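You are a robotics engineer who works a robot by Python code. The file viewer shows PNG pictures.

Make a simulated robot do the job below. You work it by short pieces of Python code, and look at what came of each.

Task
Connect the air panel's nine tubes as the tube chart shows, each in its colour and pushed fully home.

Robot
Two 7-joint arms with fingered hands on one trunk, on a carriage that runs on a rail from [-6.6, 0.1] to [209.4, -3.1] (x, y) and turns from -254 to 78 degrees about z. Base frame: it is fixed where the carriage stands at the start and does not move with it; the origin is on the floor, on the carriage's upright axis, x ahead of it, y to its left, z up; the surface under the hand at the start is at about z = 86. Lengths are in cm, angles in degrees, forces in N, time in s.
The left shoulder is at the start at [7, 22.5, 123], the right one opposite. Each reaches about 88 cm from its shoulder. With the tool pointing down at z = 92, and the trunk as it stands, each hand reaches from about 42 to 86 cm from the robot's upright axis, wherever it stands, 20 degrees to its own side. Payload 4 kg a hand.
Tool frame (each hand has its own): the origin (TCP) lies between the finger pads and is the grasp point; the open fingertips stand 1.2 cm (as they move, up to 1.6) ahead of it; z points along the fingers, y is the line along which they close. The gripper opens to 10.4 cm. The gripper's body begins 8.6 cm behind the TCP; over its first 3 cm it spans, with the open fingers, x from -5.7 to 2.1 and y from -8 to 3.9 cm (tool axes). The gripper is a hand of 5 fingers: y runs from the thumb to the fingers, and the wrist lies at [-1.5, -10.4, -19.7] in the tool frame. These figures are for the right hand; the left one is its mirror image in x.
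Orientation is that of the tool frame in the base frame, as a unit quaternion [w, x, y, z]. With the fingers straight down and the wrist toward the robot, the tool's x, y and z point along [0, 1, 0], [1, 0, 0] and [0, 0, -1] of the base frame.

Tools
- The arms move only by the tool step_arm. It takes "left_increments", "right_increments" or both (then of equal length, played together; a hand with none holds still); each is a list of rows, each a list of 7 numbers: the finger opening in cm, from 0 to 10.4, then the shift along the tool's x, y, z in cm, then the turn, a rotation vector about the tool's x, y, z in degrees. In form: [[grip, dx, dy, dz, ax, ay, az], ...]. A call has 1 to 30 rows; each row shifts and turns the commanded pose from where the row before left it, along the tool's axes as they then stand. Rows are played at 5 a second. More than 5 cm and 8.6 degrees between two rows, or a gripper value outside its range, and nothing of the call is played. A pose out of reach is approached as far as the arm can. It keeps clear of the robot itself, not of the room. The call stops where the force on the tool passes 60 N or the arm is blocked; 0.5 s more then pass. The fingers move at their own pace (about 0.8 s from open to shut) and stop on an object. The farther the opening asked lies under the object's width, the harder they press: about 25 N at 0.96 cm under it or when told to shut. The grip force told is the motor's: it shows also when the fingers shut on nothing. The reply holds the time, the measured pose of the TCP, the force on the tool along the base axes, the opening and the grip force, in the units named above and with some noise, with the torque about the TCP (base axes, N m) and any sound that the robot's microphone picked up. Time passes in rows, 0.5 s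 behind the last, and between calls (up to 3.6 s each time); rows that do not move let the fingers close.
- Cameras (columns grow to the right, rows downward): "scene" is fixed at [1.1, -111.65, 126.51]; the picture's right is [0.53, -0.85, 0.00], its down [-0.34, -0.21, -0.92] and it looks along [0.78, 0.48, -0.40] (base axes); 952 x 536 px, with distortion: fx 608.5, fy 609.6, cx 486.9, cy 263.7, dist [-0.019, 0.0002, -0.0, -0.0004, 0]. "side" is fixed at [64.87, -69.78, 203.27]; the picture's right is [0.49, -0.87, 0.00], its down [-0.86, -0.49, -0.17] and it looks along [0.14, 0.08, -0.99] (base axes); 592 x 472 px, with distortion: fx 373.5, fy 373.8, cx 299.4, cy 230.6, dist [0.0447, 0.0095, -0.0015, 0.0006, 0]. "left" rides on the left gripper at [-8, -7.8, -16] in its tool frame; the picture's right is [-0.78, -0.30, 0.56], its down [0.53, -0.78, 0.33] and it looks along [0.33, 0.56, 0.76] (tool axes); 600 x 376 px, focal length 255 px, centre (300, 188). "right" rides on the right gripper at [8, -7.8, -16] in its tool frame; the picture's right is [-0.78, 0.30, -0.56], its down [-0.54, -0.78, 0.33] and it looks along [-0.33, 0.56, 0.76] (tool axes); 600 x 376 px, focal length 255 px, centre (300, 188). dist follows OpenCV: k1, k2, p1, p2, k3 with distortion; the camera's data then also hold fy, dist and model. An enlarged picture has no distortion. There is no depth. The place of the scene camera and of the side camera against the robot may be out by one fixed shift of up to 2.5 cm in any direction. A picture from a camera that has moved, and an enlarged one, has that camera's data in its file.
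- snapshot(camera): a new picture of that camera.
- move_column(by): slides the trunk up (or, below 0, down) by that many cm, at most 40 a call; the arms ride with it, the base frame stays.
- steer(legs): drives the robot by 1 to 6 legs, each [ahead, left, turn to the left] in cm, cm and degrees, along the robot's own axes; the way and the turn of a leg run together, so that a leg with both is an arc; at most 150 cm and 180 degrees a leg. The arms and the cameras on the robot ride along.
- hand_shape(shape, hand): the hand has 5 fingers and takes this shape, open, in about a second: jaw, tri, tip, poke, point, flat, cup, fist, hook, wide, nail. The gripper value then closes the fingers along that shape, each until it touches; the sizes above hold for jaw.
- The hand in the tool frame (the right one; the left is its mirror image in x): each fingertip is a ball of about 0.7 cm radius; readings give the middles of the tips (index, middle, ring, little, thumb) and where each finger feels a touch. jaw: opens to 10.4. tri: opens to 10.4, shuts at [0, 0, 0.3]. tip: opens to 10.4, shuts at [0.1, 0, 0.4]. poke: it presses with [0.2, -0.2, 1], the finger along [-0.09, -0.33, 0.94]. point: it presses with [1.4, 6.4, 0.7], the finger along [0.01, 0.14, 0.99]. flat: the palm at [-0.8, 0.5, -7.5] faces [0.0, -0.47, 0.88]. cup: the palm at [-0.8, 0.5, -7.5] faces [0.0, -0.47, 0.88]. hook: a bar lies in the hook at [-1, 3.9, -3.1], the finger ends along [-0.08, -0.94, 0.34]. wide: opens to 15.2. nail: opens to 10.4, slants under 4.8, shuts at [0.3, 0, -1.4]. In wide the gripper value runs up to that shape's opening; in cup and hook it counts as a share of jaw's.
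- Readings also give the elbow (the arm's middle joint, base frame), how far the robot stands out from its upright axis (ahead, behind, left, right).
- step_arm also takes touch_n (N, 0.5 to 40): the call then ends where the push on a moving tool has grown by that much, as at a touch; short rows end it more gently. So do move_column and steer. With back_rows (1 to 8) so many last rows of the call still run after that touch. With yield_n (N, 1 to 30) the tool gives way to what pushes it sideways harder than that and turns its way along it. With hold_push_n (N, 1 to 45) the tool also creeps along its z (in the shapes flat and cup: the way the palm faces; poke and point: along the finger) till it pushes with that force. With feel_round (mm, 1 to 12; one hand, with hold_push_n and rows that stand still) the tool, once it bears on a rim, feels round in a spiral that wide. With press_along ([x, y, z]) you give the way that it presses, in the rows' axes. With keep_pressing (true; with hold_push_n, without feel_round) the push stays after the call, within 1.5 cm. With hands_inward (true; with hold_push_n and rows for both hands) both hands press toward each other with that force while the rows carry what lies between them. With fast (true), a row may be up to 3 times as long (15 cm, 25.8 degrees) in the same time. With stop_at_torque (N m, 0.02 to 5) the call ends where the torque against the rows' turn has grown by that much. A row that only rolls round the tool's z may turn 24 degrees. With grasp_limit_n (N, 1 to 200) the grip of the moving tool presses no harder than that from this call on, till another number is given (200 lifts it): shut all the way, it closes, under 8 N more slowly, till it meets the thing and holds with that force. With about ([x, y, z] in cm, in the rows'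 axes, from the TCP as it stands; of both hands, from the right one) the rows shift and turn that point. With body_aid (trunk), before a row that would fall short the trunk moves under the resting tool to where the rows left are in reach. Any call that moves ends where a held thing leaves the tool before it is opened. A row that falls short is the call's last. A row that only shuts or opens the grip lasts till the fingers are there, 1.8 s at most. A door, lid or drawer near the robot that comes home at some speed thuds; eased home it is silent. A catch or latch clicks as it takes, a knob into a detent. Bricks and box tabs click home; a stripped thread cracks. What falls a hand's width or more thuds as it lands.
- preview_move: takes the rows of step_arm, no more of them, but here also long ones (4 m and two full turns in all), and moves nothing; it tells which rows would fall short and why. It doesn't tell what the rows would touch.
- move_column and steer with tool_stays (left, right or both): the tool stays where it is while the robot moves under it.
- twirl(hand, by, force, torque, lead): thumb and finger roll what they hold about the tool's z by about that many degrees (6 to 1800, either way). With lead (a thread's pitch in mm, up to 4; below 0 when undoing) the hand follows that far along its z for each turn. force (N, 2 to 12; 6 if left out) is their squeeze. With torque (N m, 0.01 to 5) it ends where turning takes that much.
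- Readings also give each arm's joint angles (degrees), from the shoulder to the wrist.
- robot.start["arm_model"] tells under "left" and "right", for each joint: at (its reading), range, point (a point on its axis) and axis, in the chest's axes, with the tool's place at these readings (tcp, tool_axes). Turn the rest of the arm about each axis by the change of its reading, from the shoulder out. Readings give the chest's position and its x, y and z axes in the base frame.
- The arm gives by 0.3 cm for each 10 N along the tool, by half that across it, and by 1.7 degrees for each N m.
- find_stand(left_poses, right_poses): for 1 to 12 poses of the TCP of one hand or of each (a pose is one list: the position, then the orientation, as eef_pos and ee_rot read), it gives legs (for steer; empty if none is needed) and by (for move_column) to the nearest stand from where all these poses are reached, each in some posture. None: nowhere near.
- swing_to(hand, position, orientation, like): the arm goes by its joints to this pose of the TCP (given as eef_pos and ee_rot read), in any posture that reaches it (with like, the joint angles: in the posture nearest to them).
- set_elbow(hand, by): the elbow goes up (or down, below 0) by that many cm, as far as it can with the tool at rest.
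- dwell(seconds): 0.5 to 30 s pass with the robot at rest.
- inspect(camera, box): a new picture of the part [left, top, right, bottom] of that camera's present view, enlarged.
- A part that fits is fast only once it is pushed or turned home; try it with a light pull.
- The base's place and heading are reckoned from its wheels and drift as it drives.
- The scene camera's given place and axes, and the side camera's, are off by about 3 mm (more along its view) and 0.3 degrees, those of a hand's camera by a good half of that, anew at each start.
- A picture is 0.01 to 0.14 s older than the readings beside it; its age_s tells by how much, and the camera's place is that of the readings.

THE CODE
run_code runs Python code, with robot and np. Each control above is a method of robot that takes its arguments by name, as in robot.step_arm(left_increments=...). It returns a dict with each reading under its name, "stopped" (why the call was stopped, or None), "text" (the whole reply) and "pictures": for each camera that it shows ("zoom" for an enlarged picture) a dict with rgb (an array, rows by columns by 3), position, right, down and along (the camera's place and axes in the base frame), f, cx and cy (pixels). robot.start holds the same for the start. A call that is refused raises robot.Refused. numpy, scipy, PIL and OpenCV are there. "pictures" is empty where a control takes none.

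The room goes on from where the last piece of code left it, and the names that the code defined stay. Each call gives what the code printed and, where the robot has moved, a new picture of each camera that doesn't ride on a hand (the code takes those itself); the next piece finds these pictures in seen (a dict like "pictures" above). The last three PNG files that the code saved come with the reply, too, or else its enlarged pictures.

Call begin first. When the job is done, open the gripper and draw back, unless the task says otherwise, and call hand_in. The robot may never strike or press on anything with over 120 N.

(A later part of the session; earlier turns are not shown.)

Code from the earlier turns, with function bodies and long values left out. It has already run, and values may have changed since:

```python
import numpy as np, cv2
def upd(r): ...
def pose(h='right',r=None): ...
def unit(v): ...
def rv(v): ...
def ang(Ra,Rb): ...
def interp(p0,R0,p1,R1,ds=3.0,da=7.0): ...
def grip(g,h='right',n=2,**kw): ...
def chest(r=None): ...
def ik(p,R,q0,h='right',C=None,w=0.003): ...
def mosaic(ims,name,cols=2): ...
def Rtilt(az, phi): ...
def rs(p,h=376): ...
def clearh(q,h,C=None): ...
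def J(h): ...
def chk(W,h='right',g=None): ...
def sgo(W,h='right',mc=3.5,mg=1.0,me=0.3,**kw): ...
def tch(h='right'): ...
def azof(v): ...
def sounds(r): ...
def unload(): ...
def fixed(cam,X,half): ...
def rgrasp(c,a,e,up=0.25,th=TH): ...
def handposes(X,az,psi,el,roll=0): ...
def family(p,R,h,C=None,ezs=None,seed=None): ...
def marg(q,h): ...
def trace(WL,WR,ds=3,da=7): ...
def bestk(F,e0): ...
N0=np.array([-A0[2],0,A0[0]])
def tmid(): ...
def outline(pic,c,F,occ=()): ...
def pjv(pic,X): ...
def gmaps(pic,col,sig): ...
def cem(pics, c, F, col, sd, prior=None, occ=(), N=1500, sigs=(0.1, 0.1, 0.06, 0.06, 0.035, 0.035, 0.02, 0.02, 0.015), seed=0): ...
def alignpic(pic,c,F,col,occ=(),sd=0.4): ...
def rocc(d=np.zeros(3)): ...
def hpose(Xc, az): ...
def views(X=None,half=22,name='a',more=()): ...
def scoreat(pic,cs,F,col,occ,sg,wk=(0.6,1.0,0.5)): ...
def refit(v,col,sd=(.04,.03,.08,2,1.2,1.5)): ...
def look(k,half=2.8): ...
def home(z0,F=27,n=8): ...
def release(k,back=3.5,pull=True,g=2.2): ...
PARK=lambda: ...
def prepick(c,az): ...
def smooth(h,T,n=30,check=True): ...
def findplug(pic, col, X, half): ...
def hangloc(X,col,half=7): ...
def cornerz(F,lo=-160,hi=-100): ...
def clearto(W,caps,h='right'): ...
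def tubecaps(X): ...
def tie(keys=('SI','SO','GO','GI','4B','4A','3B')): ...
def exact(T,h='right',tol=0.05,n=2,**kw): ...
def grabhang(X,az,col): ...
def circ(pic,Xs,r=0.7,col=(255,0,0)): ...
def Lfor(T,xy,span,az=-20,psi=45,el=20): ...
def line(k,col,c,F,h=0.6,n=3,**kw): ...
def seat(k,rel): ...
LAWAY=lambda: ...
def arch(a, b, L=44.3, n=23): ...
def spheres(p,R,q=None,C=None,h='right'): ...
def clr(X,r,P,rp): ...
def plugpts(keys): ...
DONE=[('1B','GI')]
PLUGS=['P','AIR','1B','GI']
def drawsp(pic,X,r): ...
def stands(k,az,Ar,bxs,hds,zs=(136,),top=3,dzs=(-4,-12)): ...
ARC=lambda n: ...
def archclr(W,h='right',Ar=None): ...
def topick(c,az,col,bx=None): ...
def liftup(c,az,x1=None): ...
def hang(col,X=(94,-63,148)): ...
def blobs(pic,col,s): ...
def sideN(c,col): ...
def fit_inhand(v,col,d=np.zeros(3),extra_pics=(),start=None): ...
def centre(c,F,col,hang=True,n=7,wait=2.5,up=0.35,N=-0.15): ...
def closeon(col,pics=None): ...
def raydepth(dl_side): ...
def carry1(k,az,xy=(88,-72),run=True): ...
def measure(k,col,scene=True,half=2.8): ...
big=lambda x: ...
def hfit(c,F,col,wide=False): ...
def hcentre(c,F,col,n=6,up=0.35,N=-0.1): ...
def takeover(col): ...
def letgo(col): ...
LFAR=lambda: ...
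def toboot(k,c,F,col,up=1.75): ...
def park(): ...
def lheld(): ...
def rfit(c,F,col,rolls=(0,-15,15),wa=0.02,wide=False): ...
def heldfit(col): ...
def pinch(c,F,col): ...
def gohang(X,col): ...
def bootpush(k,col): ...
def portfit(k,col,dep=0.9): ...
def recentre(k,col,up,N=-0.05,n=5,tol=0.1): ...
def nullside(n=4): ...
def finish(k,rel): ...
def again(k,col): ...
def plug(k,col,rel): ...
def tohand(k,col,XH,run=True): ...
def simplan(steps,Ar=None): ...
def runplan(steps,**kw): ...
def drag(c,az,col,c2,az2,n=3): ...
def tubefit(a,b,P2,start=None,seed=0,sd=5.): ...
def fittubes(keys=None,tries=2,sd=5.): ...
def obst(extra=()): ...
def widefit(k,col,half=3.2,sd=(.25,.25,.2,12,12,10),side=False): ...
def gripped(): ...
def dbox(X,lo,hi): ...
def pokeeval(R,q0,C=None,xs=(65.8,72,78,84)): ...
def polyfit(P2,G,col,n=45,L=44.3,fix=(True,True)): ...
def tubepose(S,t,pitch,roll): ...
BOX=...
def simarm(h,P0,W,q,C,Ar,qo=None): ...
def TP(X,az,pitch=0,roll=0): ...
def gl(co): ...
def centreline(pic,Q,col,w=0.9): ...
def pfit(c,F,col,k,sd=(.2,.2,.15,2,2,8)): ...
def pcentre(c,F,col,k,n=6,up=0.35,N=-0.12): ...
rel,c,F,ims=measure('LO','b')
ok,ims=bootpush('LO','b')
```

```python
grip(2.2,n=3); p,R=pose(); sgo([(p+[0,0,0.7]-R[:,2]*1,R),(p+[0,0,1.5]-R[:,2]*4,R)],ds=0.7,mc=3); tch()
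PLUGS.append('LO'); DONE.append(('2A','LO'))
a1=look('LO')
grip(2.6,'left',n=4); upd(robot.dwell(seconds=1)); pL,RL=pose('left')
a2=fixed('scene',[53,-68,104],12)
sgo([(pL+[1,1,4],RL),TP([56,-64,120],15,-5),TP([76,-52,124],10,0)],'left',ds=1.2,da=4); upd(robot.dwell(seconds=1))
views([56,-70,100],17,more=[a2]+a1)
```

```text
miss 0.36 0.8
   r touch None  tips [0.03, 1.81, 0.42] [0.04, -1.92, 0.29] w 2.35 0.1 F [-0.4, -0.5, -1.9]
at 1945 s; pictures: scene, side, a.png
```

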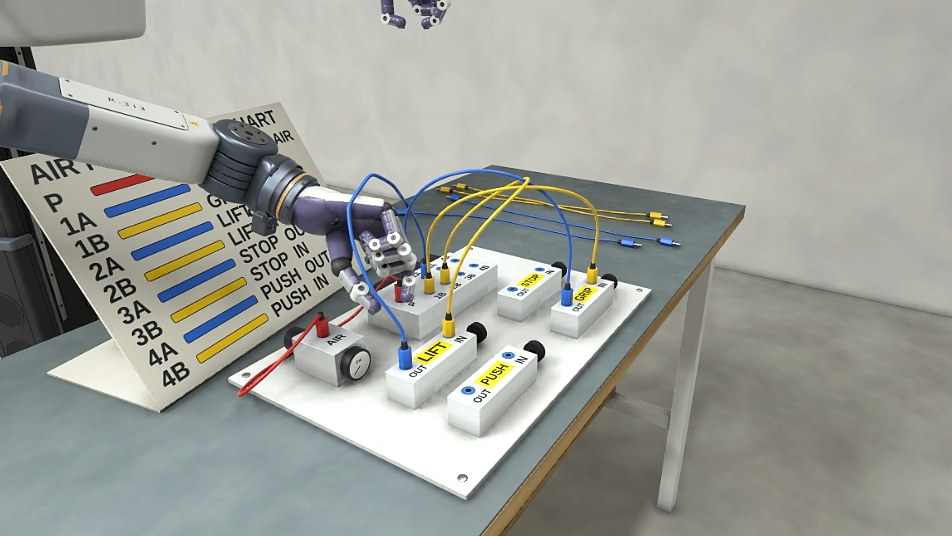

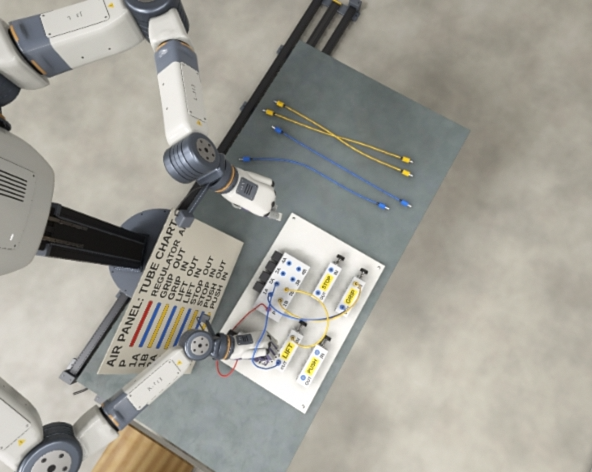

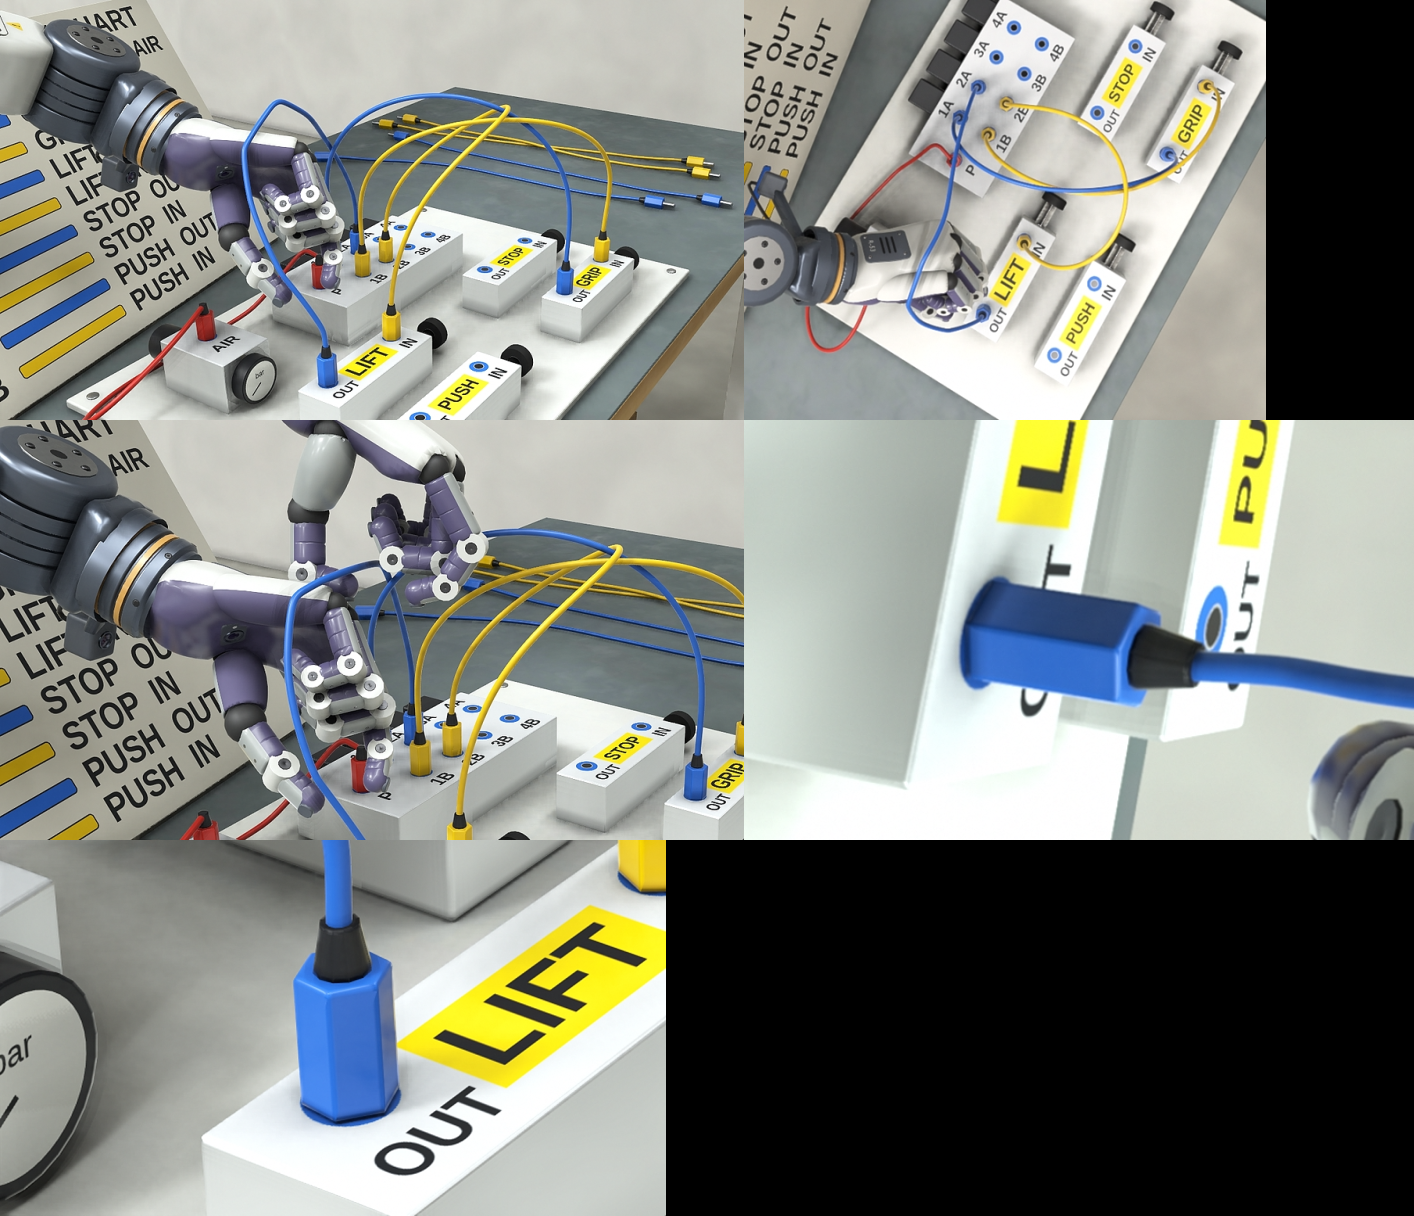

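```python
p,R=pose(); print(p)
W=[(p+[0.5,2.5,1.0],Rtilt(-118,35)),(p+[0.5,6,2.5],Rtilt(-118,18))]
simarm('right',pose(),W+[(p+[0,11,6],Rtilt(-118,15)),(p+[-2,12,16],Rtilt(-118,20))],J('right'),chest(),obst()[:-24],J('left'))
r=sgo(W,ds=0.8,da=3,touch_n=4); upd(robot.dwell(seconds=1)); tch(); views([52,-66,102],16)
```

```text
[ 46.52 -70.84  97.46]
r {'chart': 6.9, 'body': 6.7, 'arch': 4.5, 'plugs': 4.5, 'box': 6.8, 'gap': 27.1, 'q6': 44.9, 'jm': 49.4, 'err': -0.0} [60, 48, -90, 95, 15, -45, 29]
r {'chart': 8.7, 'body': 8.5, 'arch': 4.5, 'plugs': 5.1, 'box': 6.9, 'gap': 26.7, 'q6': 38.3, 'jm': 46.1, 'err': -0.0} [65, 54, -92, 98, 40, -38, 21]
r {'chart': 8.6, 'body': 8.4, 'arch': 5.8, 'plugs': 5.6, 'box': 8.5, 'gap': 24.6, 'q6': 39.8, 'jm': 33.6, 'err': -0.0} [66, 59, -91, 110, 41, -44, 25]
r {'chart': 9.1, 'body': 8.8, 'arch': 8.8, 'plugs': 9.9, 'box': 12.7, 'gap': 21.2, 'q6': 45.7, 'jm': 21.7, 'err': -0.0} [76, 66, -87, 122, 48, -55, 21]
STOPPED: stopped in row 10 (right hand): the force on the tool changed by as much as was asked; the commanded pose now lies on the row's line, as far along as the tool got
   r touch None  tips [0.03, 1.81, 0.42] [0.04, -1.92, 0.29] w 2.35 0.1 F [0.24, -0.89, -2.61]
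at 1949 s; pictures: scene, side, a.png
```

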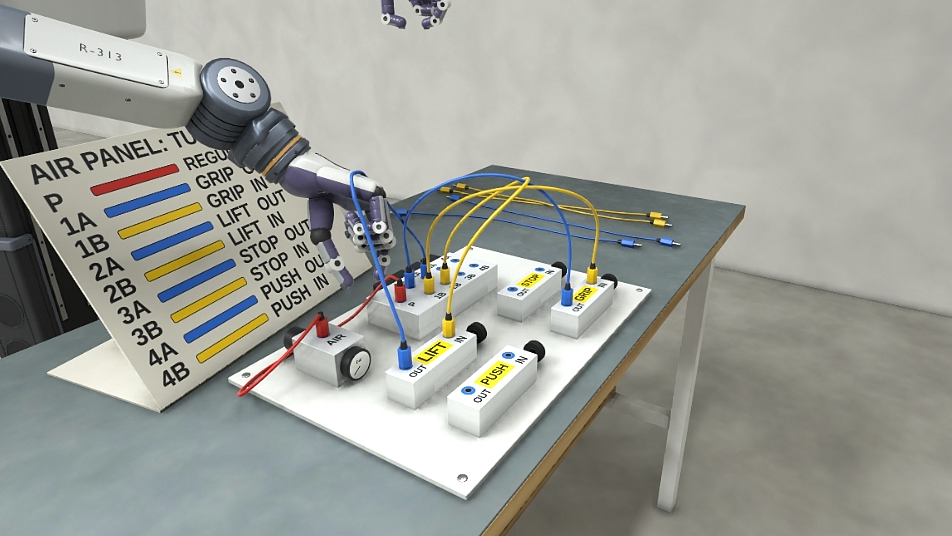

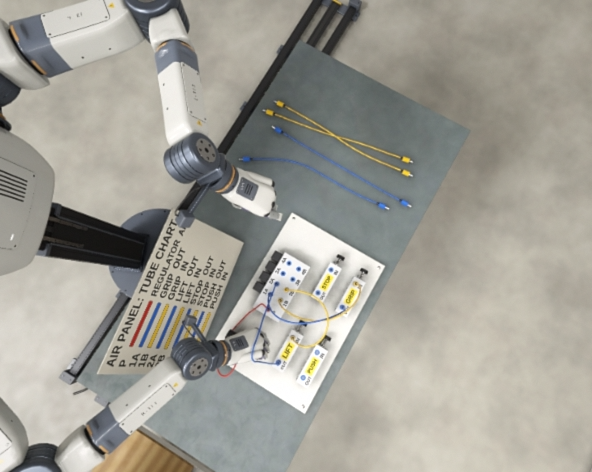

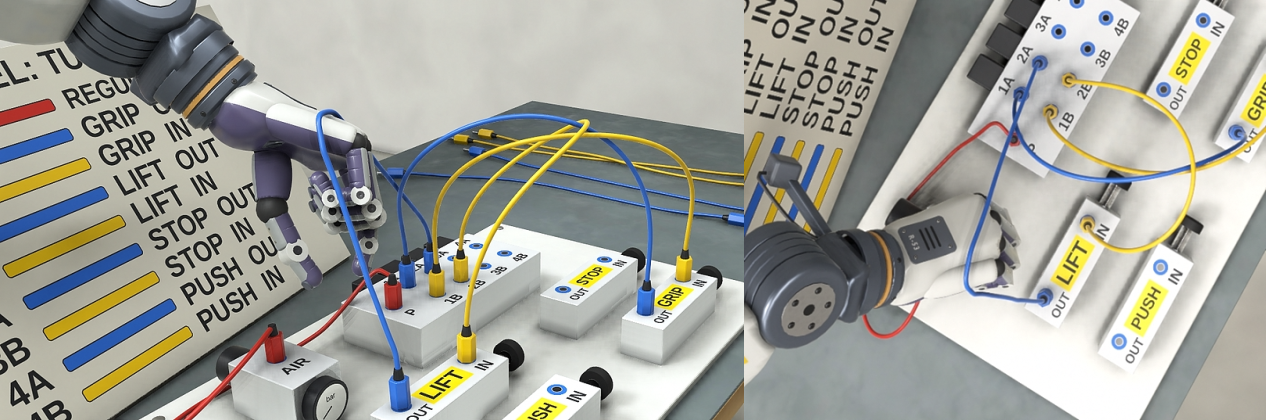

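```python
p,R=pose(); print(p,azof(R@N0))
W=[(np.array([49.5,-66,96.5]),R),(np.array([50.3,-64,94.8]),Rtilt(-118,15))]
simarm('right',pose(),W+[(np.array([50.3,-59,94.8]),Rtilt(-118,10)),(np.array([49,-56,95.5]),Rtilt(-118,5))],J('right'),chest(),obst()[:-24],J('left'))
r=sgo(W,ds=0.6,da=3,touch_n=4); upd(robot.dwell(seconds=1.5)); tch(); views([52,-66,102],16)
```

```text
[ 47.14 -66.5   99.06] -118.23549080130523
r {'chart': 8.0, 'body': 7.8, 'arch': 3.1, 'plugs': 3.8, 'box': 4.2, 'gap': 26.7, 'q6': 42.0, 'jm': 48.8, 'err': -0.0} [59, 47, -90, 93, 23, -42, 28]
r {'chart': 8.2, 'body': 7.9, 'arch': 3.1, 'plugs': 2.7, 'box': 2.7, 'gap': 27.2, 'q6': 35.1, 'jm': 51.5, 'err': -0.0} [60, 47, -91, 91, 37, -35, 24]
r {'chart': 5.6, 'body': 5.4, 'arch': 3.3, 'plugs': 2.8, 'box': 2.7, 'gap': 27.7, 'q6': 35.7, 'jm': 45.6, 'err': -0.0} [57, 50, -91, 98, 36, -37, 28]
r {'chart': 4.6, 'body': 4.4, 'arch': 5.8, 'plugs': 4.7, 'box': 3.3, 'gap': 28.0, 'q6': 34.8, 'jm': 40.5, 'err': -0.0} [57, 54, -91, 104, 41, -35, 28]
miss 0.3 0.3
   r touch None  tips [0.03, 1.81, 0.42] [0.04, -1.92, 0.29] w 2.35 0.0 F [-0.18, 0.04, 0.03]
at 1954 s; pictures: scene, side, a.png
```

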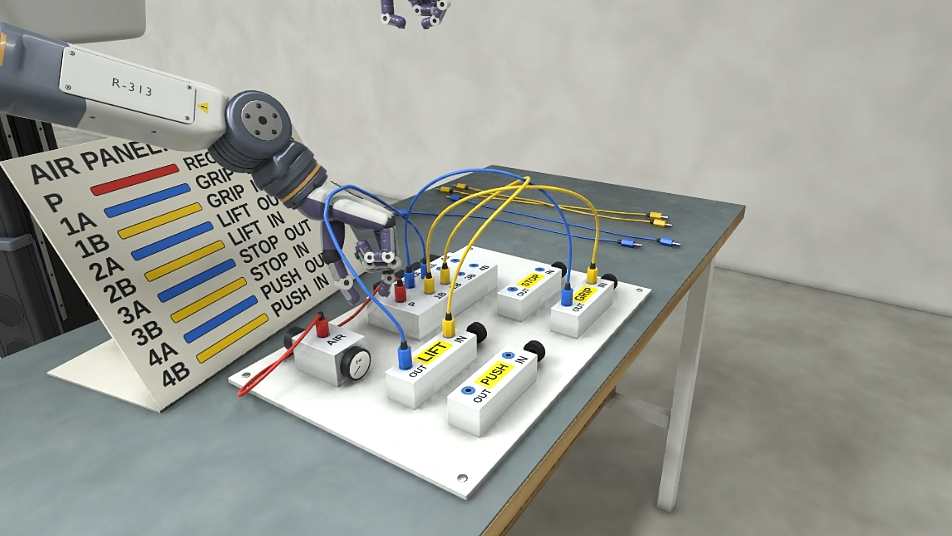

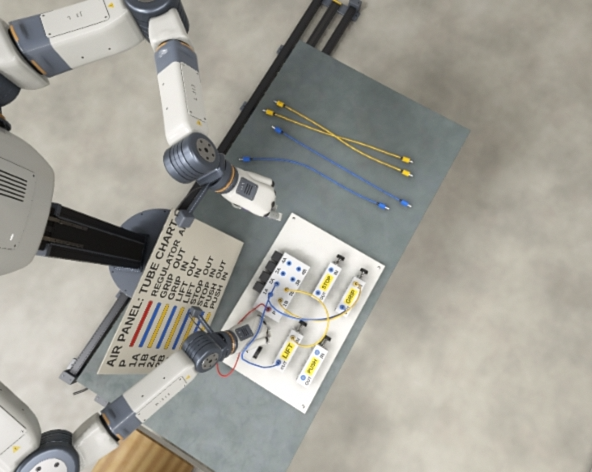

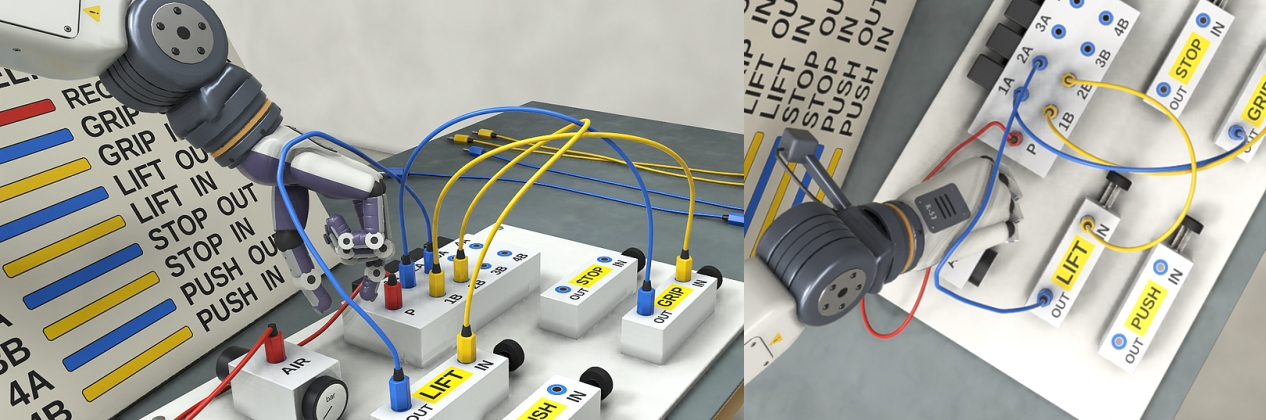

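```python
W=[(np.array([50.5,-63.5,95.2]),Rtilt(-100,3)),(np.array([50.8,-62.5,95.5]),Rtilt(-75,-8))]
simarm('right',pose(),W+[(np.array([50,-60,100.]),Rtilt(-75,-8)),(np.array([49,-58,116.]),Rtilt(-80,0))],J('right'),chest(),obst()[:-24],J('left'))
r=sgo(W,ds=0.6,da=2.5,touch_n=4); upd(robot.dwell(seconds=1.5)); tch(); views([52,-66,102],16)
```

```text
r {'chart': 9.4, 'body': 9.2, 'arch': 3.1, 'plugs': 2.9, 'box': 3.0, 'gap': 28.6, 'q6': 27.3, 'jm': 50.7, 'err': -0.0} [62, 46, -90, 78, 94, -33, -37]
r {'chart': -1.3, 'body': -2.5, 'arch': 2.2, 'plugs': 2.9, 'box': 3.1, 'gap': 14.6, 'q6': 28.3, 'jm': 3.0, 'err': -0.0} [44, 16, -57, 71, 13, -112, 136]
r {'chart': 5.4, 'body': 4.2, 'arch': 3.2, 'plugs': 4.1, 'box': 4.8, 'gap': 12.8, 'q6': 99.0, 'jm': 3.0, 'err': -0.0} [62, 25, -84, 84, 44, -112, 156]
r {'chart': 13.2, 'body': 11.7, 'arch': 5.7, 'plugs': 7.3, 'box': 9.4, 'gap': 4.3, 'q6': 99.0, 'jm': 3.0, 'err': -0.0} [97, 27, -107, 91, 86, -112, 164]
NOT SAFE right {'chart': -3.0, 'err': 0.0, 'gap': 14.6, 'low': 101.0, 'jm': 3.0, 'q': [44, 16, -57, 71, 13, -112, 136], 'pv': 'every row is in reach'}
Traceback (most recent call last):
  File "code260", line 3, in <module>
    r=sgo(W,ds=0.6,da=2.5,touch_n=4); upd(robot.dwell(seconds=1.5)); tch(); views([52,-66,102],16)
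RuntimeError: unsafe path
at 1954 s; pictures: scene, side
```

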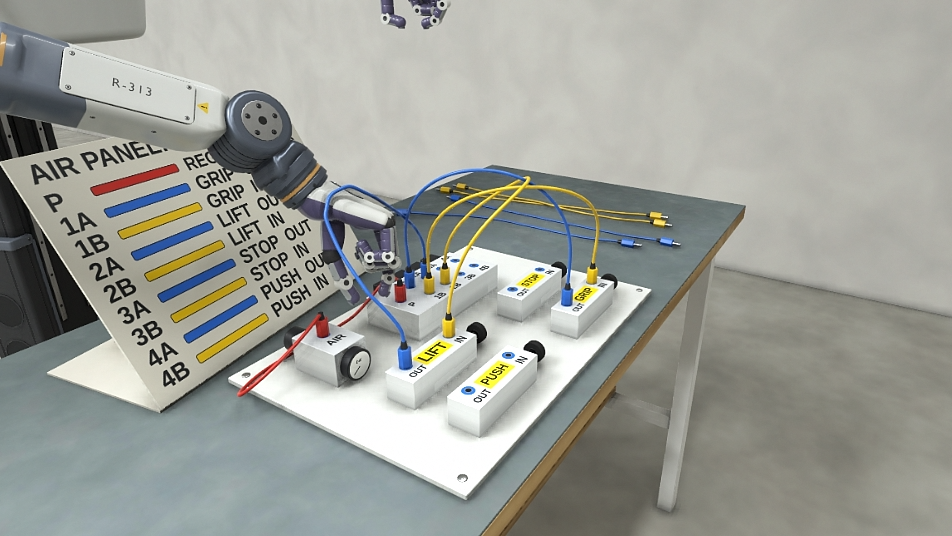

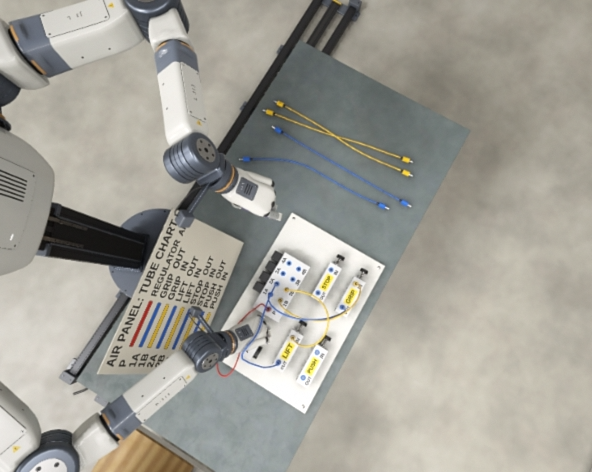

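```python
nn=unit(np.array([0.52,-0.85,0])); out=[]; p_,R_=pose(); C=chest()
for az_ in (-180,-160,-140,-120,-105):
  for phi in (-10,0,10):
    for ro in (-40,-25,-10,0):
        R=Rtilt(az_,phi)@rv([-ro,0,0]); X_,r_=spheres(np.zeros(3),R); hh=X_@nn+r_
        low=hh[X_[:,2]<9].max(); up_=hh[(X_[:,2]>=9)&(np.arange(len(hh))<20)].max()
        pt=np.array([50.3,-63.5,95.3]); q=J('right'); m=dict(q6=99,err=0,jm=99,chart=99)
        for p,Ri in interp(p_,R_,pt,R,2,6):
            q,e=ik(p,Ri,q,'right',C); m['q6']=min(m['q6'],-q[5]); m['err']=max(m['err'],e); m['jm']=min(m['jm'],marg(q,'right')); m['chart']=min(m['chart'],clearh(q,'right',C))
        X_,r_=spheres(pt,R,q,C); m['plugs']=clr(X_,r_,plugpts(PLUGS),0.75); m['arch']=clr(X_,r_,obst()[:-24],0.2); m['box']=min((dbox(X_,*b)-r_).min() for b in BOX)
        if m['q6']>28 and m['err']<0.2 and m['jm']>6 and m['chart']>4: out.append((round(up_-low,1),az_,phi,ro,{k:round(float(v),1) for k,v in m.items()},np.round(q).astype(int).tolist()))
for o in sorted(out,key=lambda t:-t[0])[:12]: print(*o)
X_,r_=spheres(np.zeros(3),R_); hh=X_@nn+r_; print('now',hh[(X_[:,2]>=9)&(np.arange(len(hh))<20)].max()-hh[X_[:,2]<9].max())
```

```text
8.4 -180 -10 -10 {'q6': 29.9, 'err': 0.0, 'jm': 21.0, 'chart': 8.9, 'plugs': 4.2, 'arch': 0.9, 'box': 3.5} [71, 10, -99, 28, 102, -94, -138]
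7.5 -160 -10 -10 {'q6': 29.3, 'err': 0.0, 'jm': 20.9, 'chart': 8.8, 'plugs': 4.0, 'arch': 1.4, 'box': 3.2} [72, 11, -104, 36, 98, -94, -150]
6.0 -140 -10 -10 {'q6': 28.9, 'err': 0.0, 'jm': 10.8, 'chart': 8.7, 'plugs': 3.4, 'arch': 2.3, 'box': 3.0} [74, 13, -108, 46, 93, -92, -161]
5.1 -180 -10 -25 {'q6': 31.7, 'err': 0.0, 'jm': 35.8, 'chart': 8.7, 'plugs': 4.0, 'arch': 2.5, 'box': 3.2} [75, 21, -106, 57, 95, -79, -120]
3.6 -180 0 -25 {'q6': 29.5, 'err': 0.0, 'jm': 43.3, 'chart': 8.5, 'plugs': 4.5, 'arch': 4.1, 'box': 3.3} [74, 28, -104, 64, 97, -72, -123]
3.4 -160 -10 -25 {'q6': 30.7, 'err': 0.0, 'jm': 36.9, 'chart': 8.6, 'plugs': 3.7, 'arch': 3.7, 'box': 2.9} [77, 22, -109, 63, 91, -78, -135]
2.4 -180 10 -40 {'q6': 40.6, 'err': 0.0, 'jm': 31.2, 'chart': 9.7, 'plugs': 4.3, 'arch': 2.6, 'box': 2.9} [65, 22, -81, 49, 69, -84, 51]
1.7 -140 -10 -25 {'q6': 29.3, 'err': 0.0, 'jm': 23.2, 'chart': 8.5, 'plugs': 2.9, 'arch': 4.1, 'box': 2.8} [79, 24, -113, 69, 87, -76, -149]
1.6 -160 10 -40 {'q6': 41.1, 'err': 0.0, 'jm': 34.1, 'chart': 9.8, 'plugs': 4.1, 'arch': 1.3, 'box': 3.1} [66, 21, -86, 51, 69, -81, 35]
1.3 -180 -10 -40 {'q6': 34.0, 'err': 0.0, 'jm': 32.0, 'chart': 8.6, 'plugs': 3.8, 'arch': 4.1, 'box': 2.9} [79, 24, -115, 73, 82, -68, -104]
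0.6 -140 10 -40 {'q6': 41.4, 'err': 0.0, 'jm': 37.6, 'chart': 9.8, 'plugs': 4.1, 'arch': -0.1, 'box': 3.4} [68, 22, -90, 55, 69, -77, 20]
-0.2 -180 0 -40 {'q6': 32.4, 'err': 0.0, 'jm': 31.9, 'chart': 8.4, 'plugs': 4.3, 'arch': 4.7, 'box': 3.0} [80, 30, -115, 79, 83, -58, -105]
now -1.5849667925926765
at 1954 s; pictures: none, as the robot has not moved
```

```python
sg_=1 if ang(Rtilt(-118,50)@rv([0,35,0]),Rtilt(-118,15))<1 else -1
def RT(az,phi,ro=0): return Rtilt(az,50)@rv([0,sg_*(50-phi),0])@rv([ro,0,0])
print(sg_,ang(RT(-118,15),Rtilt(-118,15)),ang(RT(-75,-8),Rtilt(-75,-8)))
out=[]
for az_ in (-160,-140,-120,-100,-80,-60):
  for phi in (-20,-10,0,10):
    for ro in (-15,0,15,30):
        R=RT(az_,phi,ro); X_,r_=spheres(np.zeros(3),R); hh=X_@nn+r_
        low=hh[X_[:,2]<9].max(); up_=hh[(X_[:,2]>=9)&(np.arange(len(hh))<19)].max() if ((X_[:,2]>=9)&(np.arange(len(hh))<19)).any() else -9
        pt=np.array([50.3,-63.5,95.3]); q=J('right'); m=dict(q6=99,err=0,jm=99,chart=99)
        for p,Ri in interp(p_,R_,pt,R,2,6):
            q,e=ik(p,Ri,q,'right',C); m['q6']=min(m['q6'],-q[5]); m['err']=max(m['err'],e); m['jm']=min(m['jm'],marg(q,'right')); m['chart']=min(m['chart'],clearh(q,'right',C))
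        X_,r_=spheres(pt,R,q,C); m['plugs']=clr(X_,r_,plugpts(PLUGS),0.75); m['arch']=clr(X_,r_,obst()[:-24],0.2); m['box']=min((dbox(X_,*b)-r_).min() for b in BOX)
        if m['q6']>28 and m['err']<0.2 and m['jm']>6 and m['chart']>4: out.append((round(up_-low,1),az_,phi,ro,{k:round(float(v),1) for k,v in m.items()},np.round(q).astype(int).tolist()))
for o in sorted(out,key=lambda t:-t[0])[:14]: print(*o)
```

```text
1 2.762327508532983e-15 180.0
2.2 -60 -20 30 {'q6': 35.2, 'err': 0.0, 'jm': 20.1, 'chart': 9.5, 'plugs': 2.2, 'arch': -1.8, 'box': 3.7} [69, 8, -95, 22, 99, -87, -83]
1.8 -60 -20 15 {'q6': 33.5, 'err': 0.1, 'jm': 6.1, 'chart': 9.6, 'plugs': 3.1, 'arch': 0.6, 'box': 3.5} [68, 6, -88, 8, 107, -90, -96]
1.1 -80 -20 30 {'q6': 35.8, 'err': 0.0, 'jm': 19.2, 'chart': 9.9, 'plugs': 1.7, 'arch': -0.6, 'box': 3.6} [69, 10, -90, 21, 100, -85, -68]
0.9 -60 -10 30 {'q6': 35.2, 'err': 0.0, 'jm': 40.0, 'chart': 9.3, 'plugs': 2.5, 'arch': -0.7, 'box': 3.7} [71, 21, -97, 49, 96, -75, -70]
0.6 -60 -10 15 {'q6': 32.7, 'err': 0.0, 'jm': 39.8, 'chart': 9.3, 'plugs': 3.3, 'arch': 0.4, 'box': 3.5} [68, 24, -90, 45, 106, -75, -82]
0.3 -60 -10 0 {'q6': 29.2, 'err': 0.0, 'jm': 33.0, 'chart': 9.3, 'plugs': 3.8, 'arch': 2.2, 'box': 3.1} [64, 24, -82, 35, 116, -80, -94]
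0.1 -100 -20 30 {'q6': 36.3, 'err': 0.0, 'jm': 27.7, 'chart': 10.2, 'plugs': 2.2, 'arch': 1.3, 'box': 3.6} [67, 17, -87, 30, 101, -79, -48]
0.1 -80 -20 15 {'q6': 33.8, 'err': 0.0, 'jm': 28.4, 'chart': 9.9, 'plugs': 2.9, 'arch': 1.7, 'box': 3.5} [66, 19, -84, 30, 109, -80, -70]
-0.1 -80 -10 30 {'q6': 36.1, 'err': 0.0, 'jm': 42.1, 'chart': 9.7, 'plugs': 1.8, 'arch': -0.0, 'box': 3.6} [70, 23, -93, 49, 95, -73, -53]
-0.3 -60 0 15 {'q6': 31.8, 'err': 0.0, 'jm': 49.3, 'chart': 9.1, 'plugs': 3.4, 'arch': 0.9, 'box': 3.5} [68, 33, -92, 61, 103, -63, -77]
-0.7 -140 -20 30 {'q6': 37.1, 'err': 0.0, 'jm': 50.4, 'chart': 10.3, 'plugs': 3.8, 'arch': 2.8, 'box': 3.8} [63, 32, -83, 52, 98, -64, -4]
-0.7 -80 0 15 {'q6': 33.6, 'err': 0.0, 'jm': 51.0, 'chart': 9.4, 'plugs': 3.1, 'arch': 1.6, 'box': 3.5} [67, 36, -91, 67, 97, -55, -54]
-0.8 -160 10 30 {'q6': 40.9, 'err': 0.0, 'jm': 39.0, 'chart': 9.6, 'plugs': 4.4, 'arch': 2.1, 'box': 3.3} [65, 28, -85, 66, 60, -76, 44]
-0.8 -120 -20 30 {'q6': 36.9, 'err': 0.0, 'jm': 39.0, 'chart': 10.5, 'plugs': 3.3, 'arch': 1.6, 'box': 3.7} [66, 24, -84, 41, 101, -72, -27]
at 1954 s; pictures: none, as the robot has not moved
```

```python
W=[(np.array([50,-63,95.2]),RT(-100,0,10)),(np.array([49.6,-61.5,95.8]),RT(-70,-12,10))]
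simarm('right',pose(),W+[(np.array([49,-59,101.]),RT(-70,-12,10)),(np.array([48,-57,116.]),RT(-70,-5,5))],J('right'),chest(),obst()[:-24],J('left'))
r=sgo(W,ds=0.6,da=2.5,touch_n=4); upd(robot.dwell(seconds=1.5)); tch(); views([52,-66,102],16)
```

```text
r {'chart': 9.8, 'body': 9.6, 'arch': 3.0, 'plugs': 2.9, 'box': 3.0, 'gap': 28.0, 'q6': 34.0, 'jm': 52.2, 'err': -0.0} [65, 42, -91, 76, 90, -44, -30]
r {'chart': 12.9, 'body': 11.4, 'arch': 2.0, 'plugs': 2.7, 'box': 3.3, 'gap': 29.2, 'q6': 47.5, 'jm': 43.6, 'err': -0.0} [65, 31, -85, 54, 108, -71, -71]
r {'chart': 13.9, 'body': 12.2, 'arch': 1.7, 'plugs': 3.7, 'box': 5.5, 'gap': 27.3, 'q6': 71.4, 'jm': 43.2, 'err': -0.0} [68, 39, -86, 70, 108, -72, -62]
r {'chart': 15.3, 'body': 14.8, 'arch': 4.3, 'plugs': 8.4, 'box': 10.5, 'gap': 20.6, 'q6': 71.9, 'jm': 40.5, 'err': -0.0} [78, 52, -79, 92, 111, -74, -51]
   r touch None  tips [0.03, 1.81, 0.42] [0.04, -1.92, 0.29] w 2.35 0.0 F [0.11, 0.01, 0.05]
at 1960 s; pictures: scene, side, a.png
```

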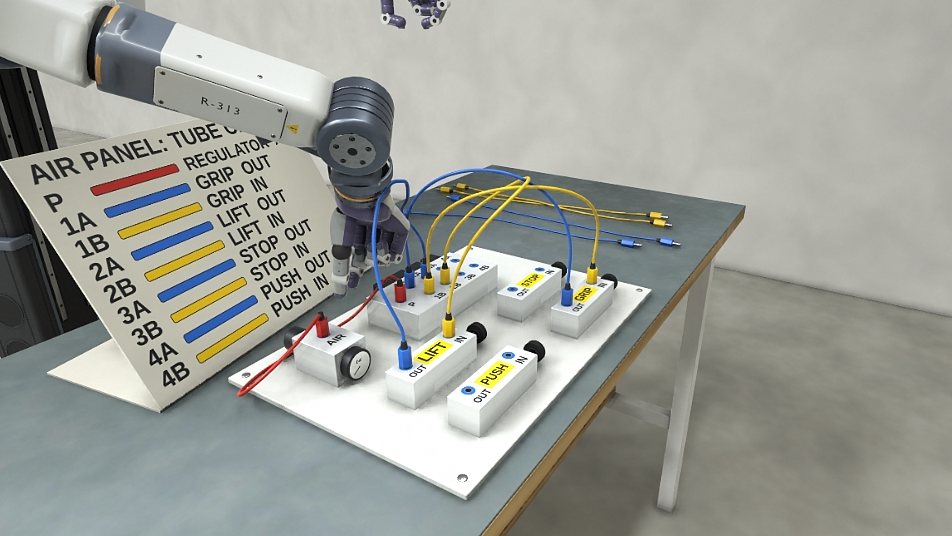

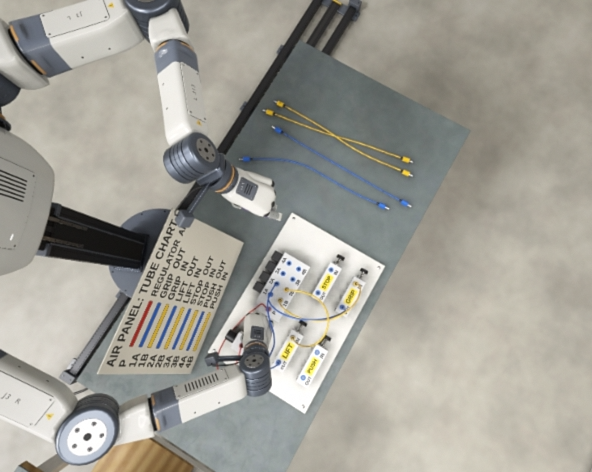

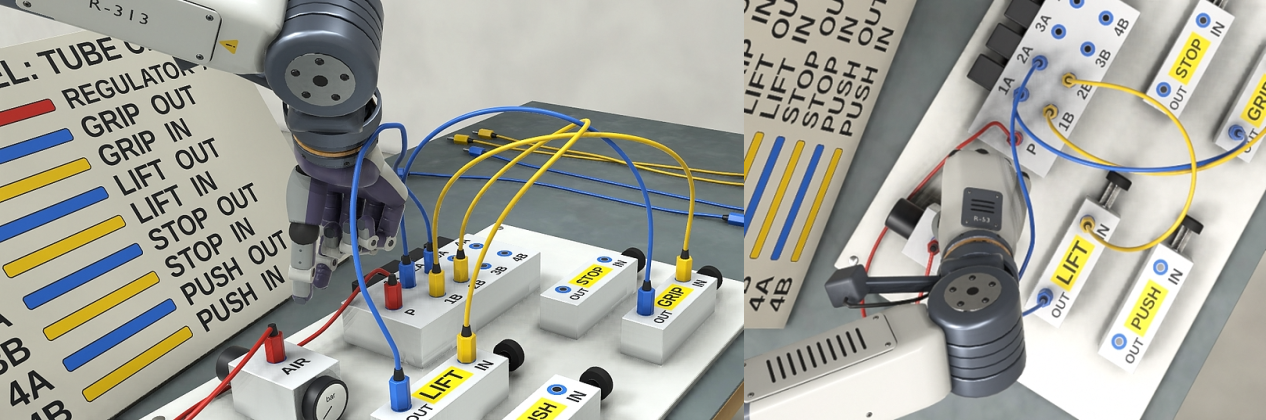

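```python
r=sgo([(np.array([48.6,-59,100.]),RT(-70,-14,10)),(np.array([48,-58,107.]),RT(-70,-14,10))],ds=0.6,da=2.5,touch_n=2.5); upd(robot.dwell(seconds=1)); tch(); views([52,-66,104],16)
```

```text
r touch None  tips [0.03, 1.81, 0.42] [0.04, -1.92, 0.29] w 2.35 0.0 F [-0.1, 0.01, -0.07]
at 1967 s; pictures: scene, side, a.png
```

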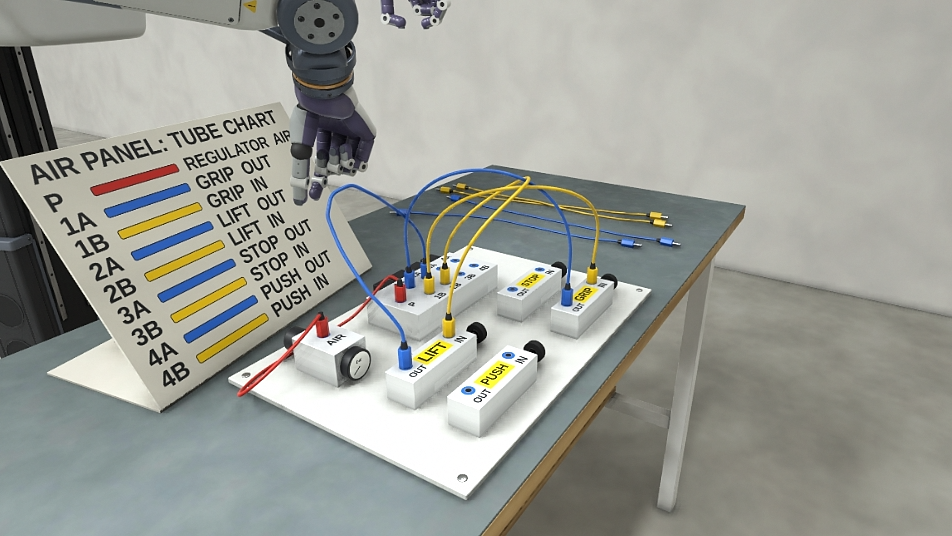

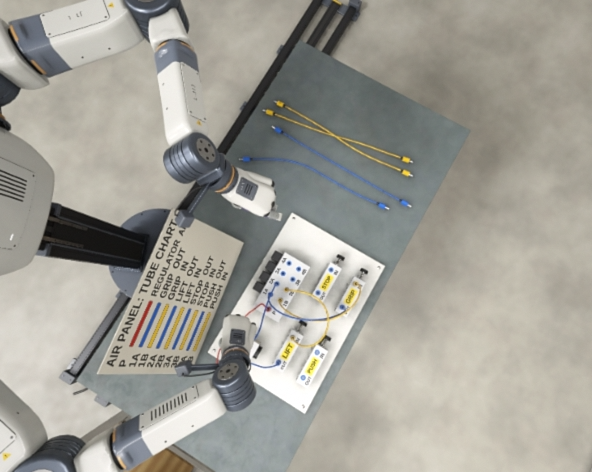

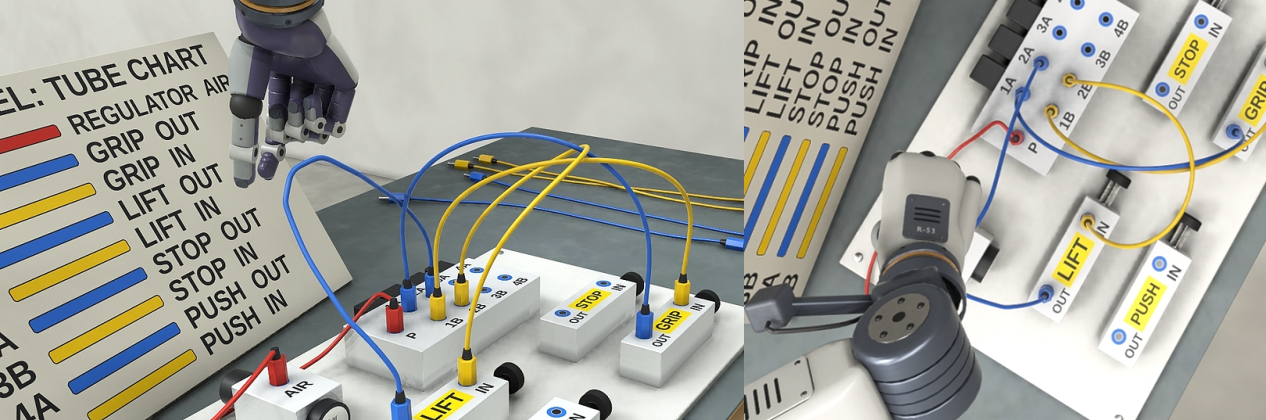

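```python
W=[(np.array([47,-58,118.]),RT(-90,0,5)),(np.array([46,-60,124.]),Rtilt(-120,30))]
print(chk(W)); sgo(W,ds=2,da=4); park(); 
ims=fittubes(tries=3,sd=7.)
mosaic(ims+[fixed('scene',[50,-73,92],5),fixed('scene',[61,-63,92],4.5)],'a')
```

```text
{'chart': 18.9, 'err': 0.0, 'gap': 15.4, 'low': 115.7, 'jm': 18.6, 'q': [91, 61, -88, 125, 51, -71, 22], 'pv': 'every row is in reach'}
arch 16.2 at 1/20, plugs 28.6
1B GI [0.11, 0.11, 0.11, 0.11] top [ 63.2 -78.1 107.2]
1A GO [0.12, 0.12, 0.12, 0.12] top [ 60.7 -73.2 109.2]
2B LI [0.11, 0.11, 0.11, 0.11] top [ 62.1 -78.8 108.5]
2A LO [0.25, 0.25, 0.25] top [ 47.8 -64.2 108.9]
at 1973 s; pictures: scene, side, a.png
```

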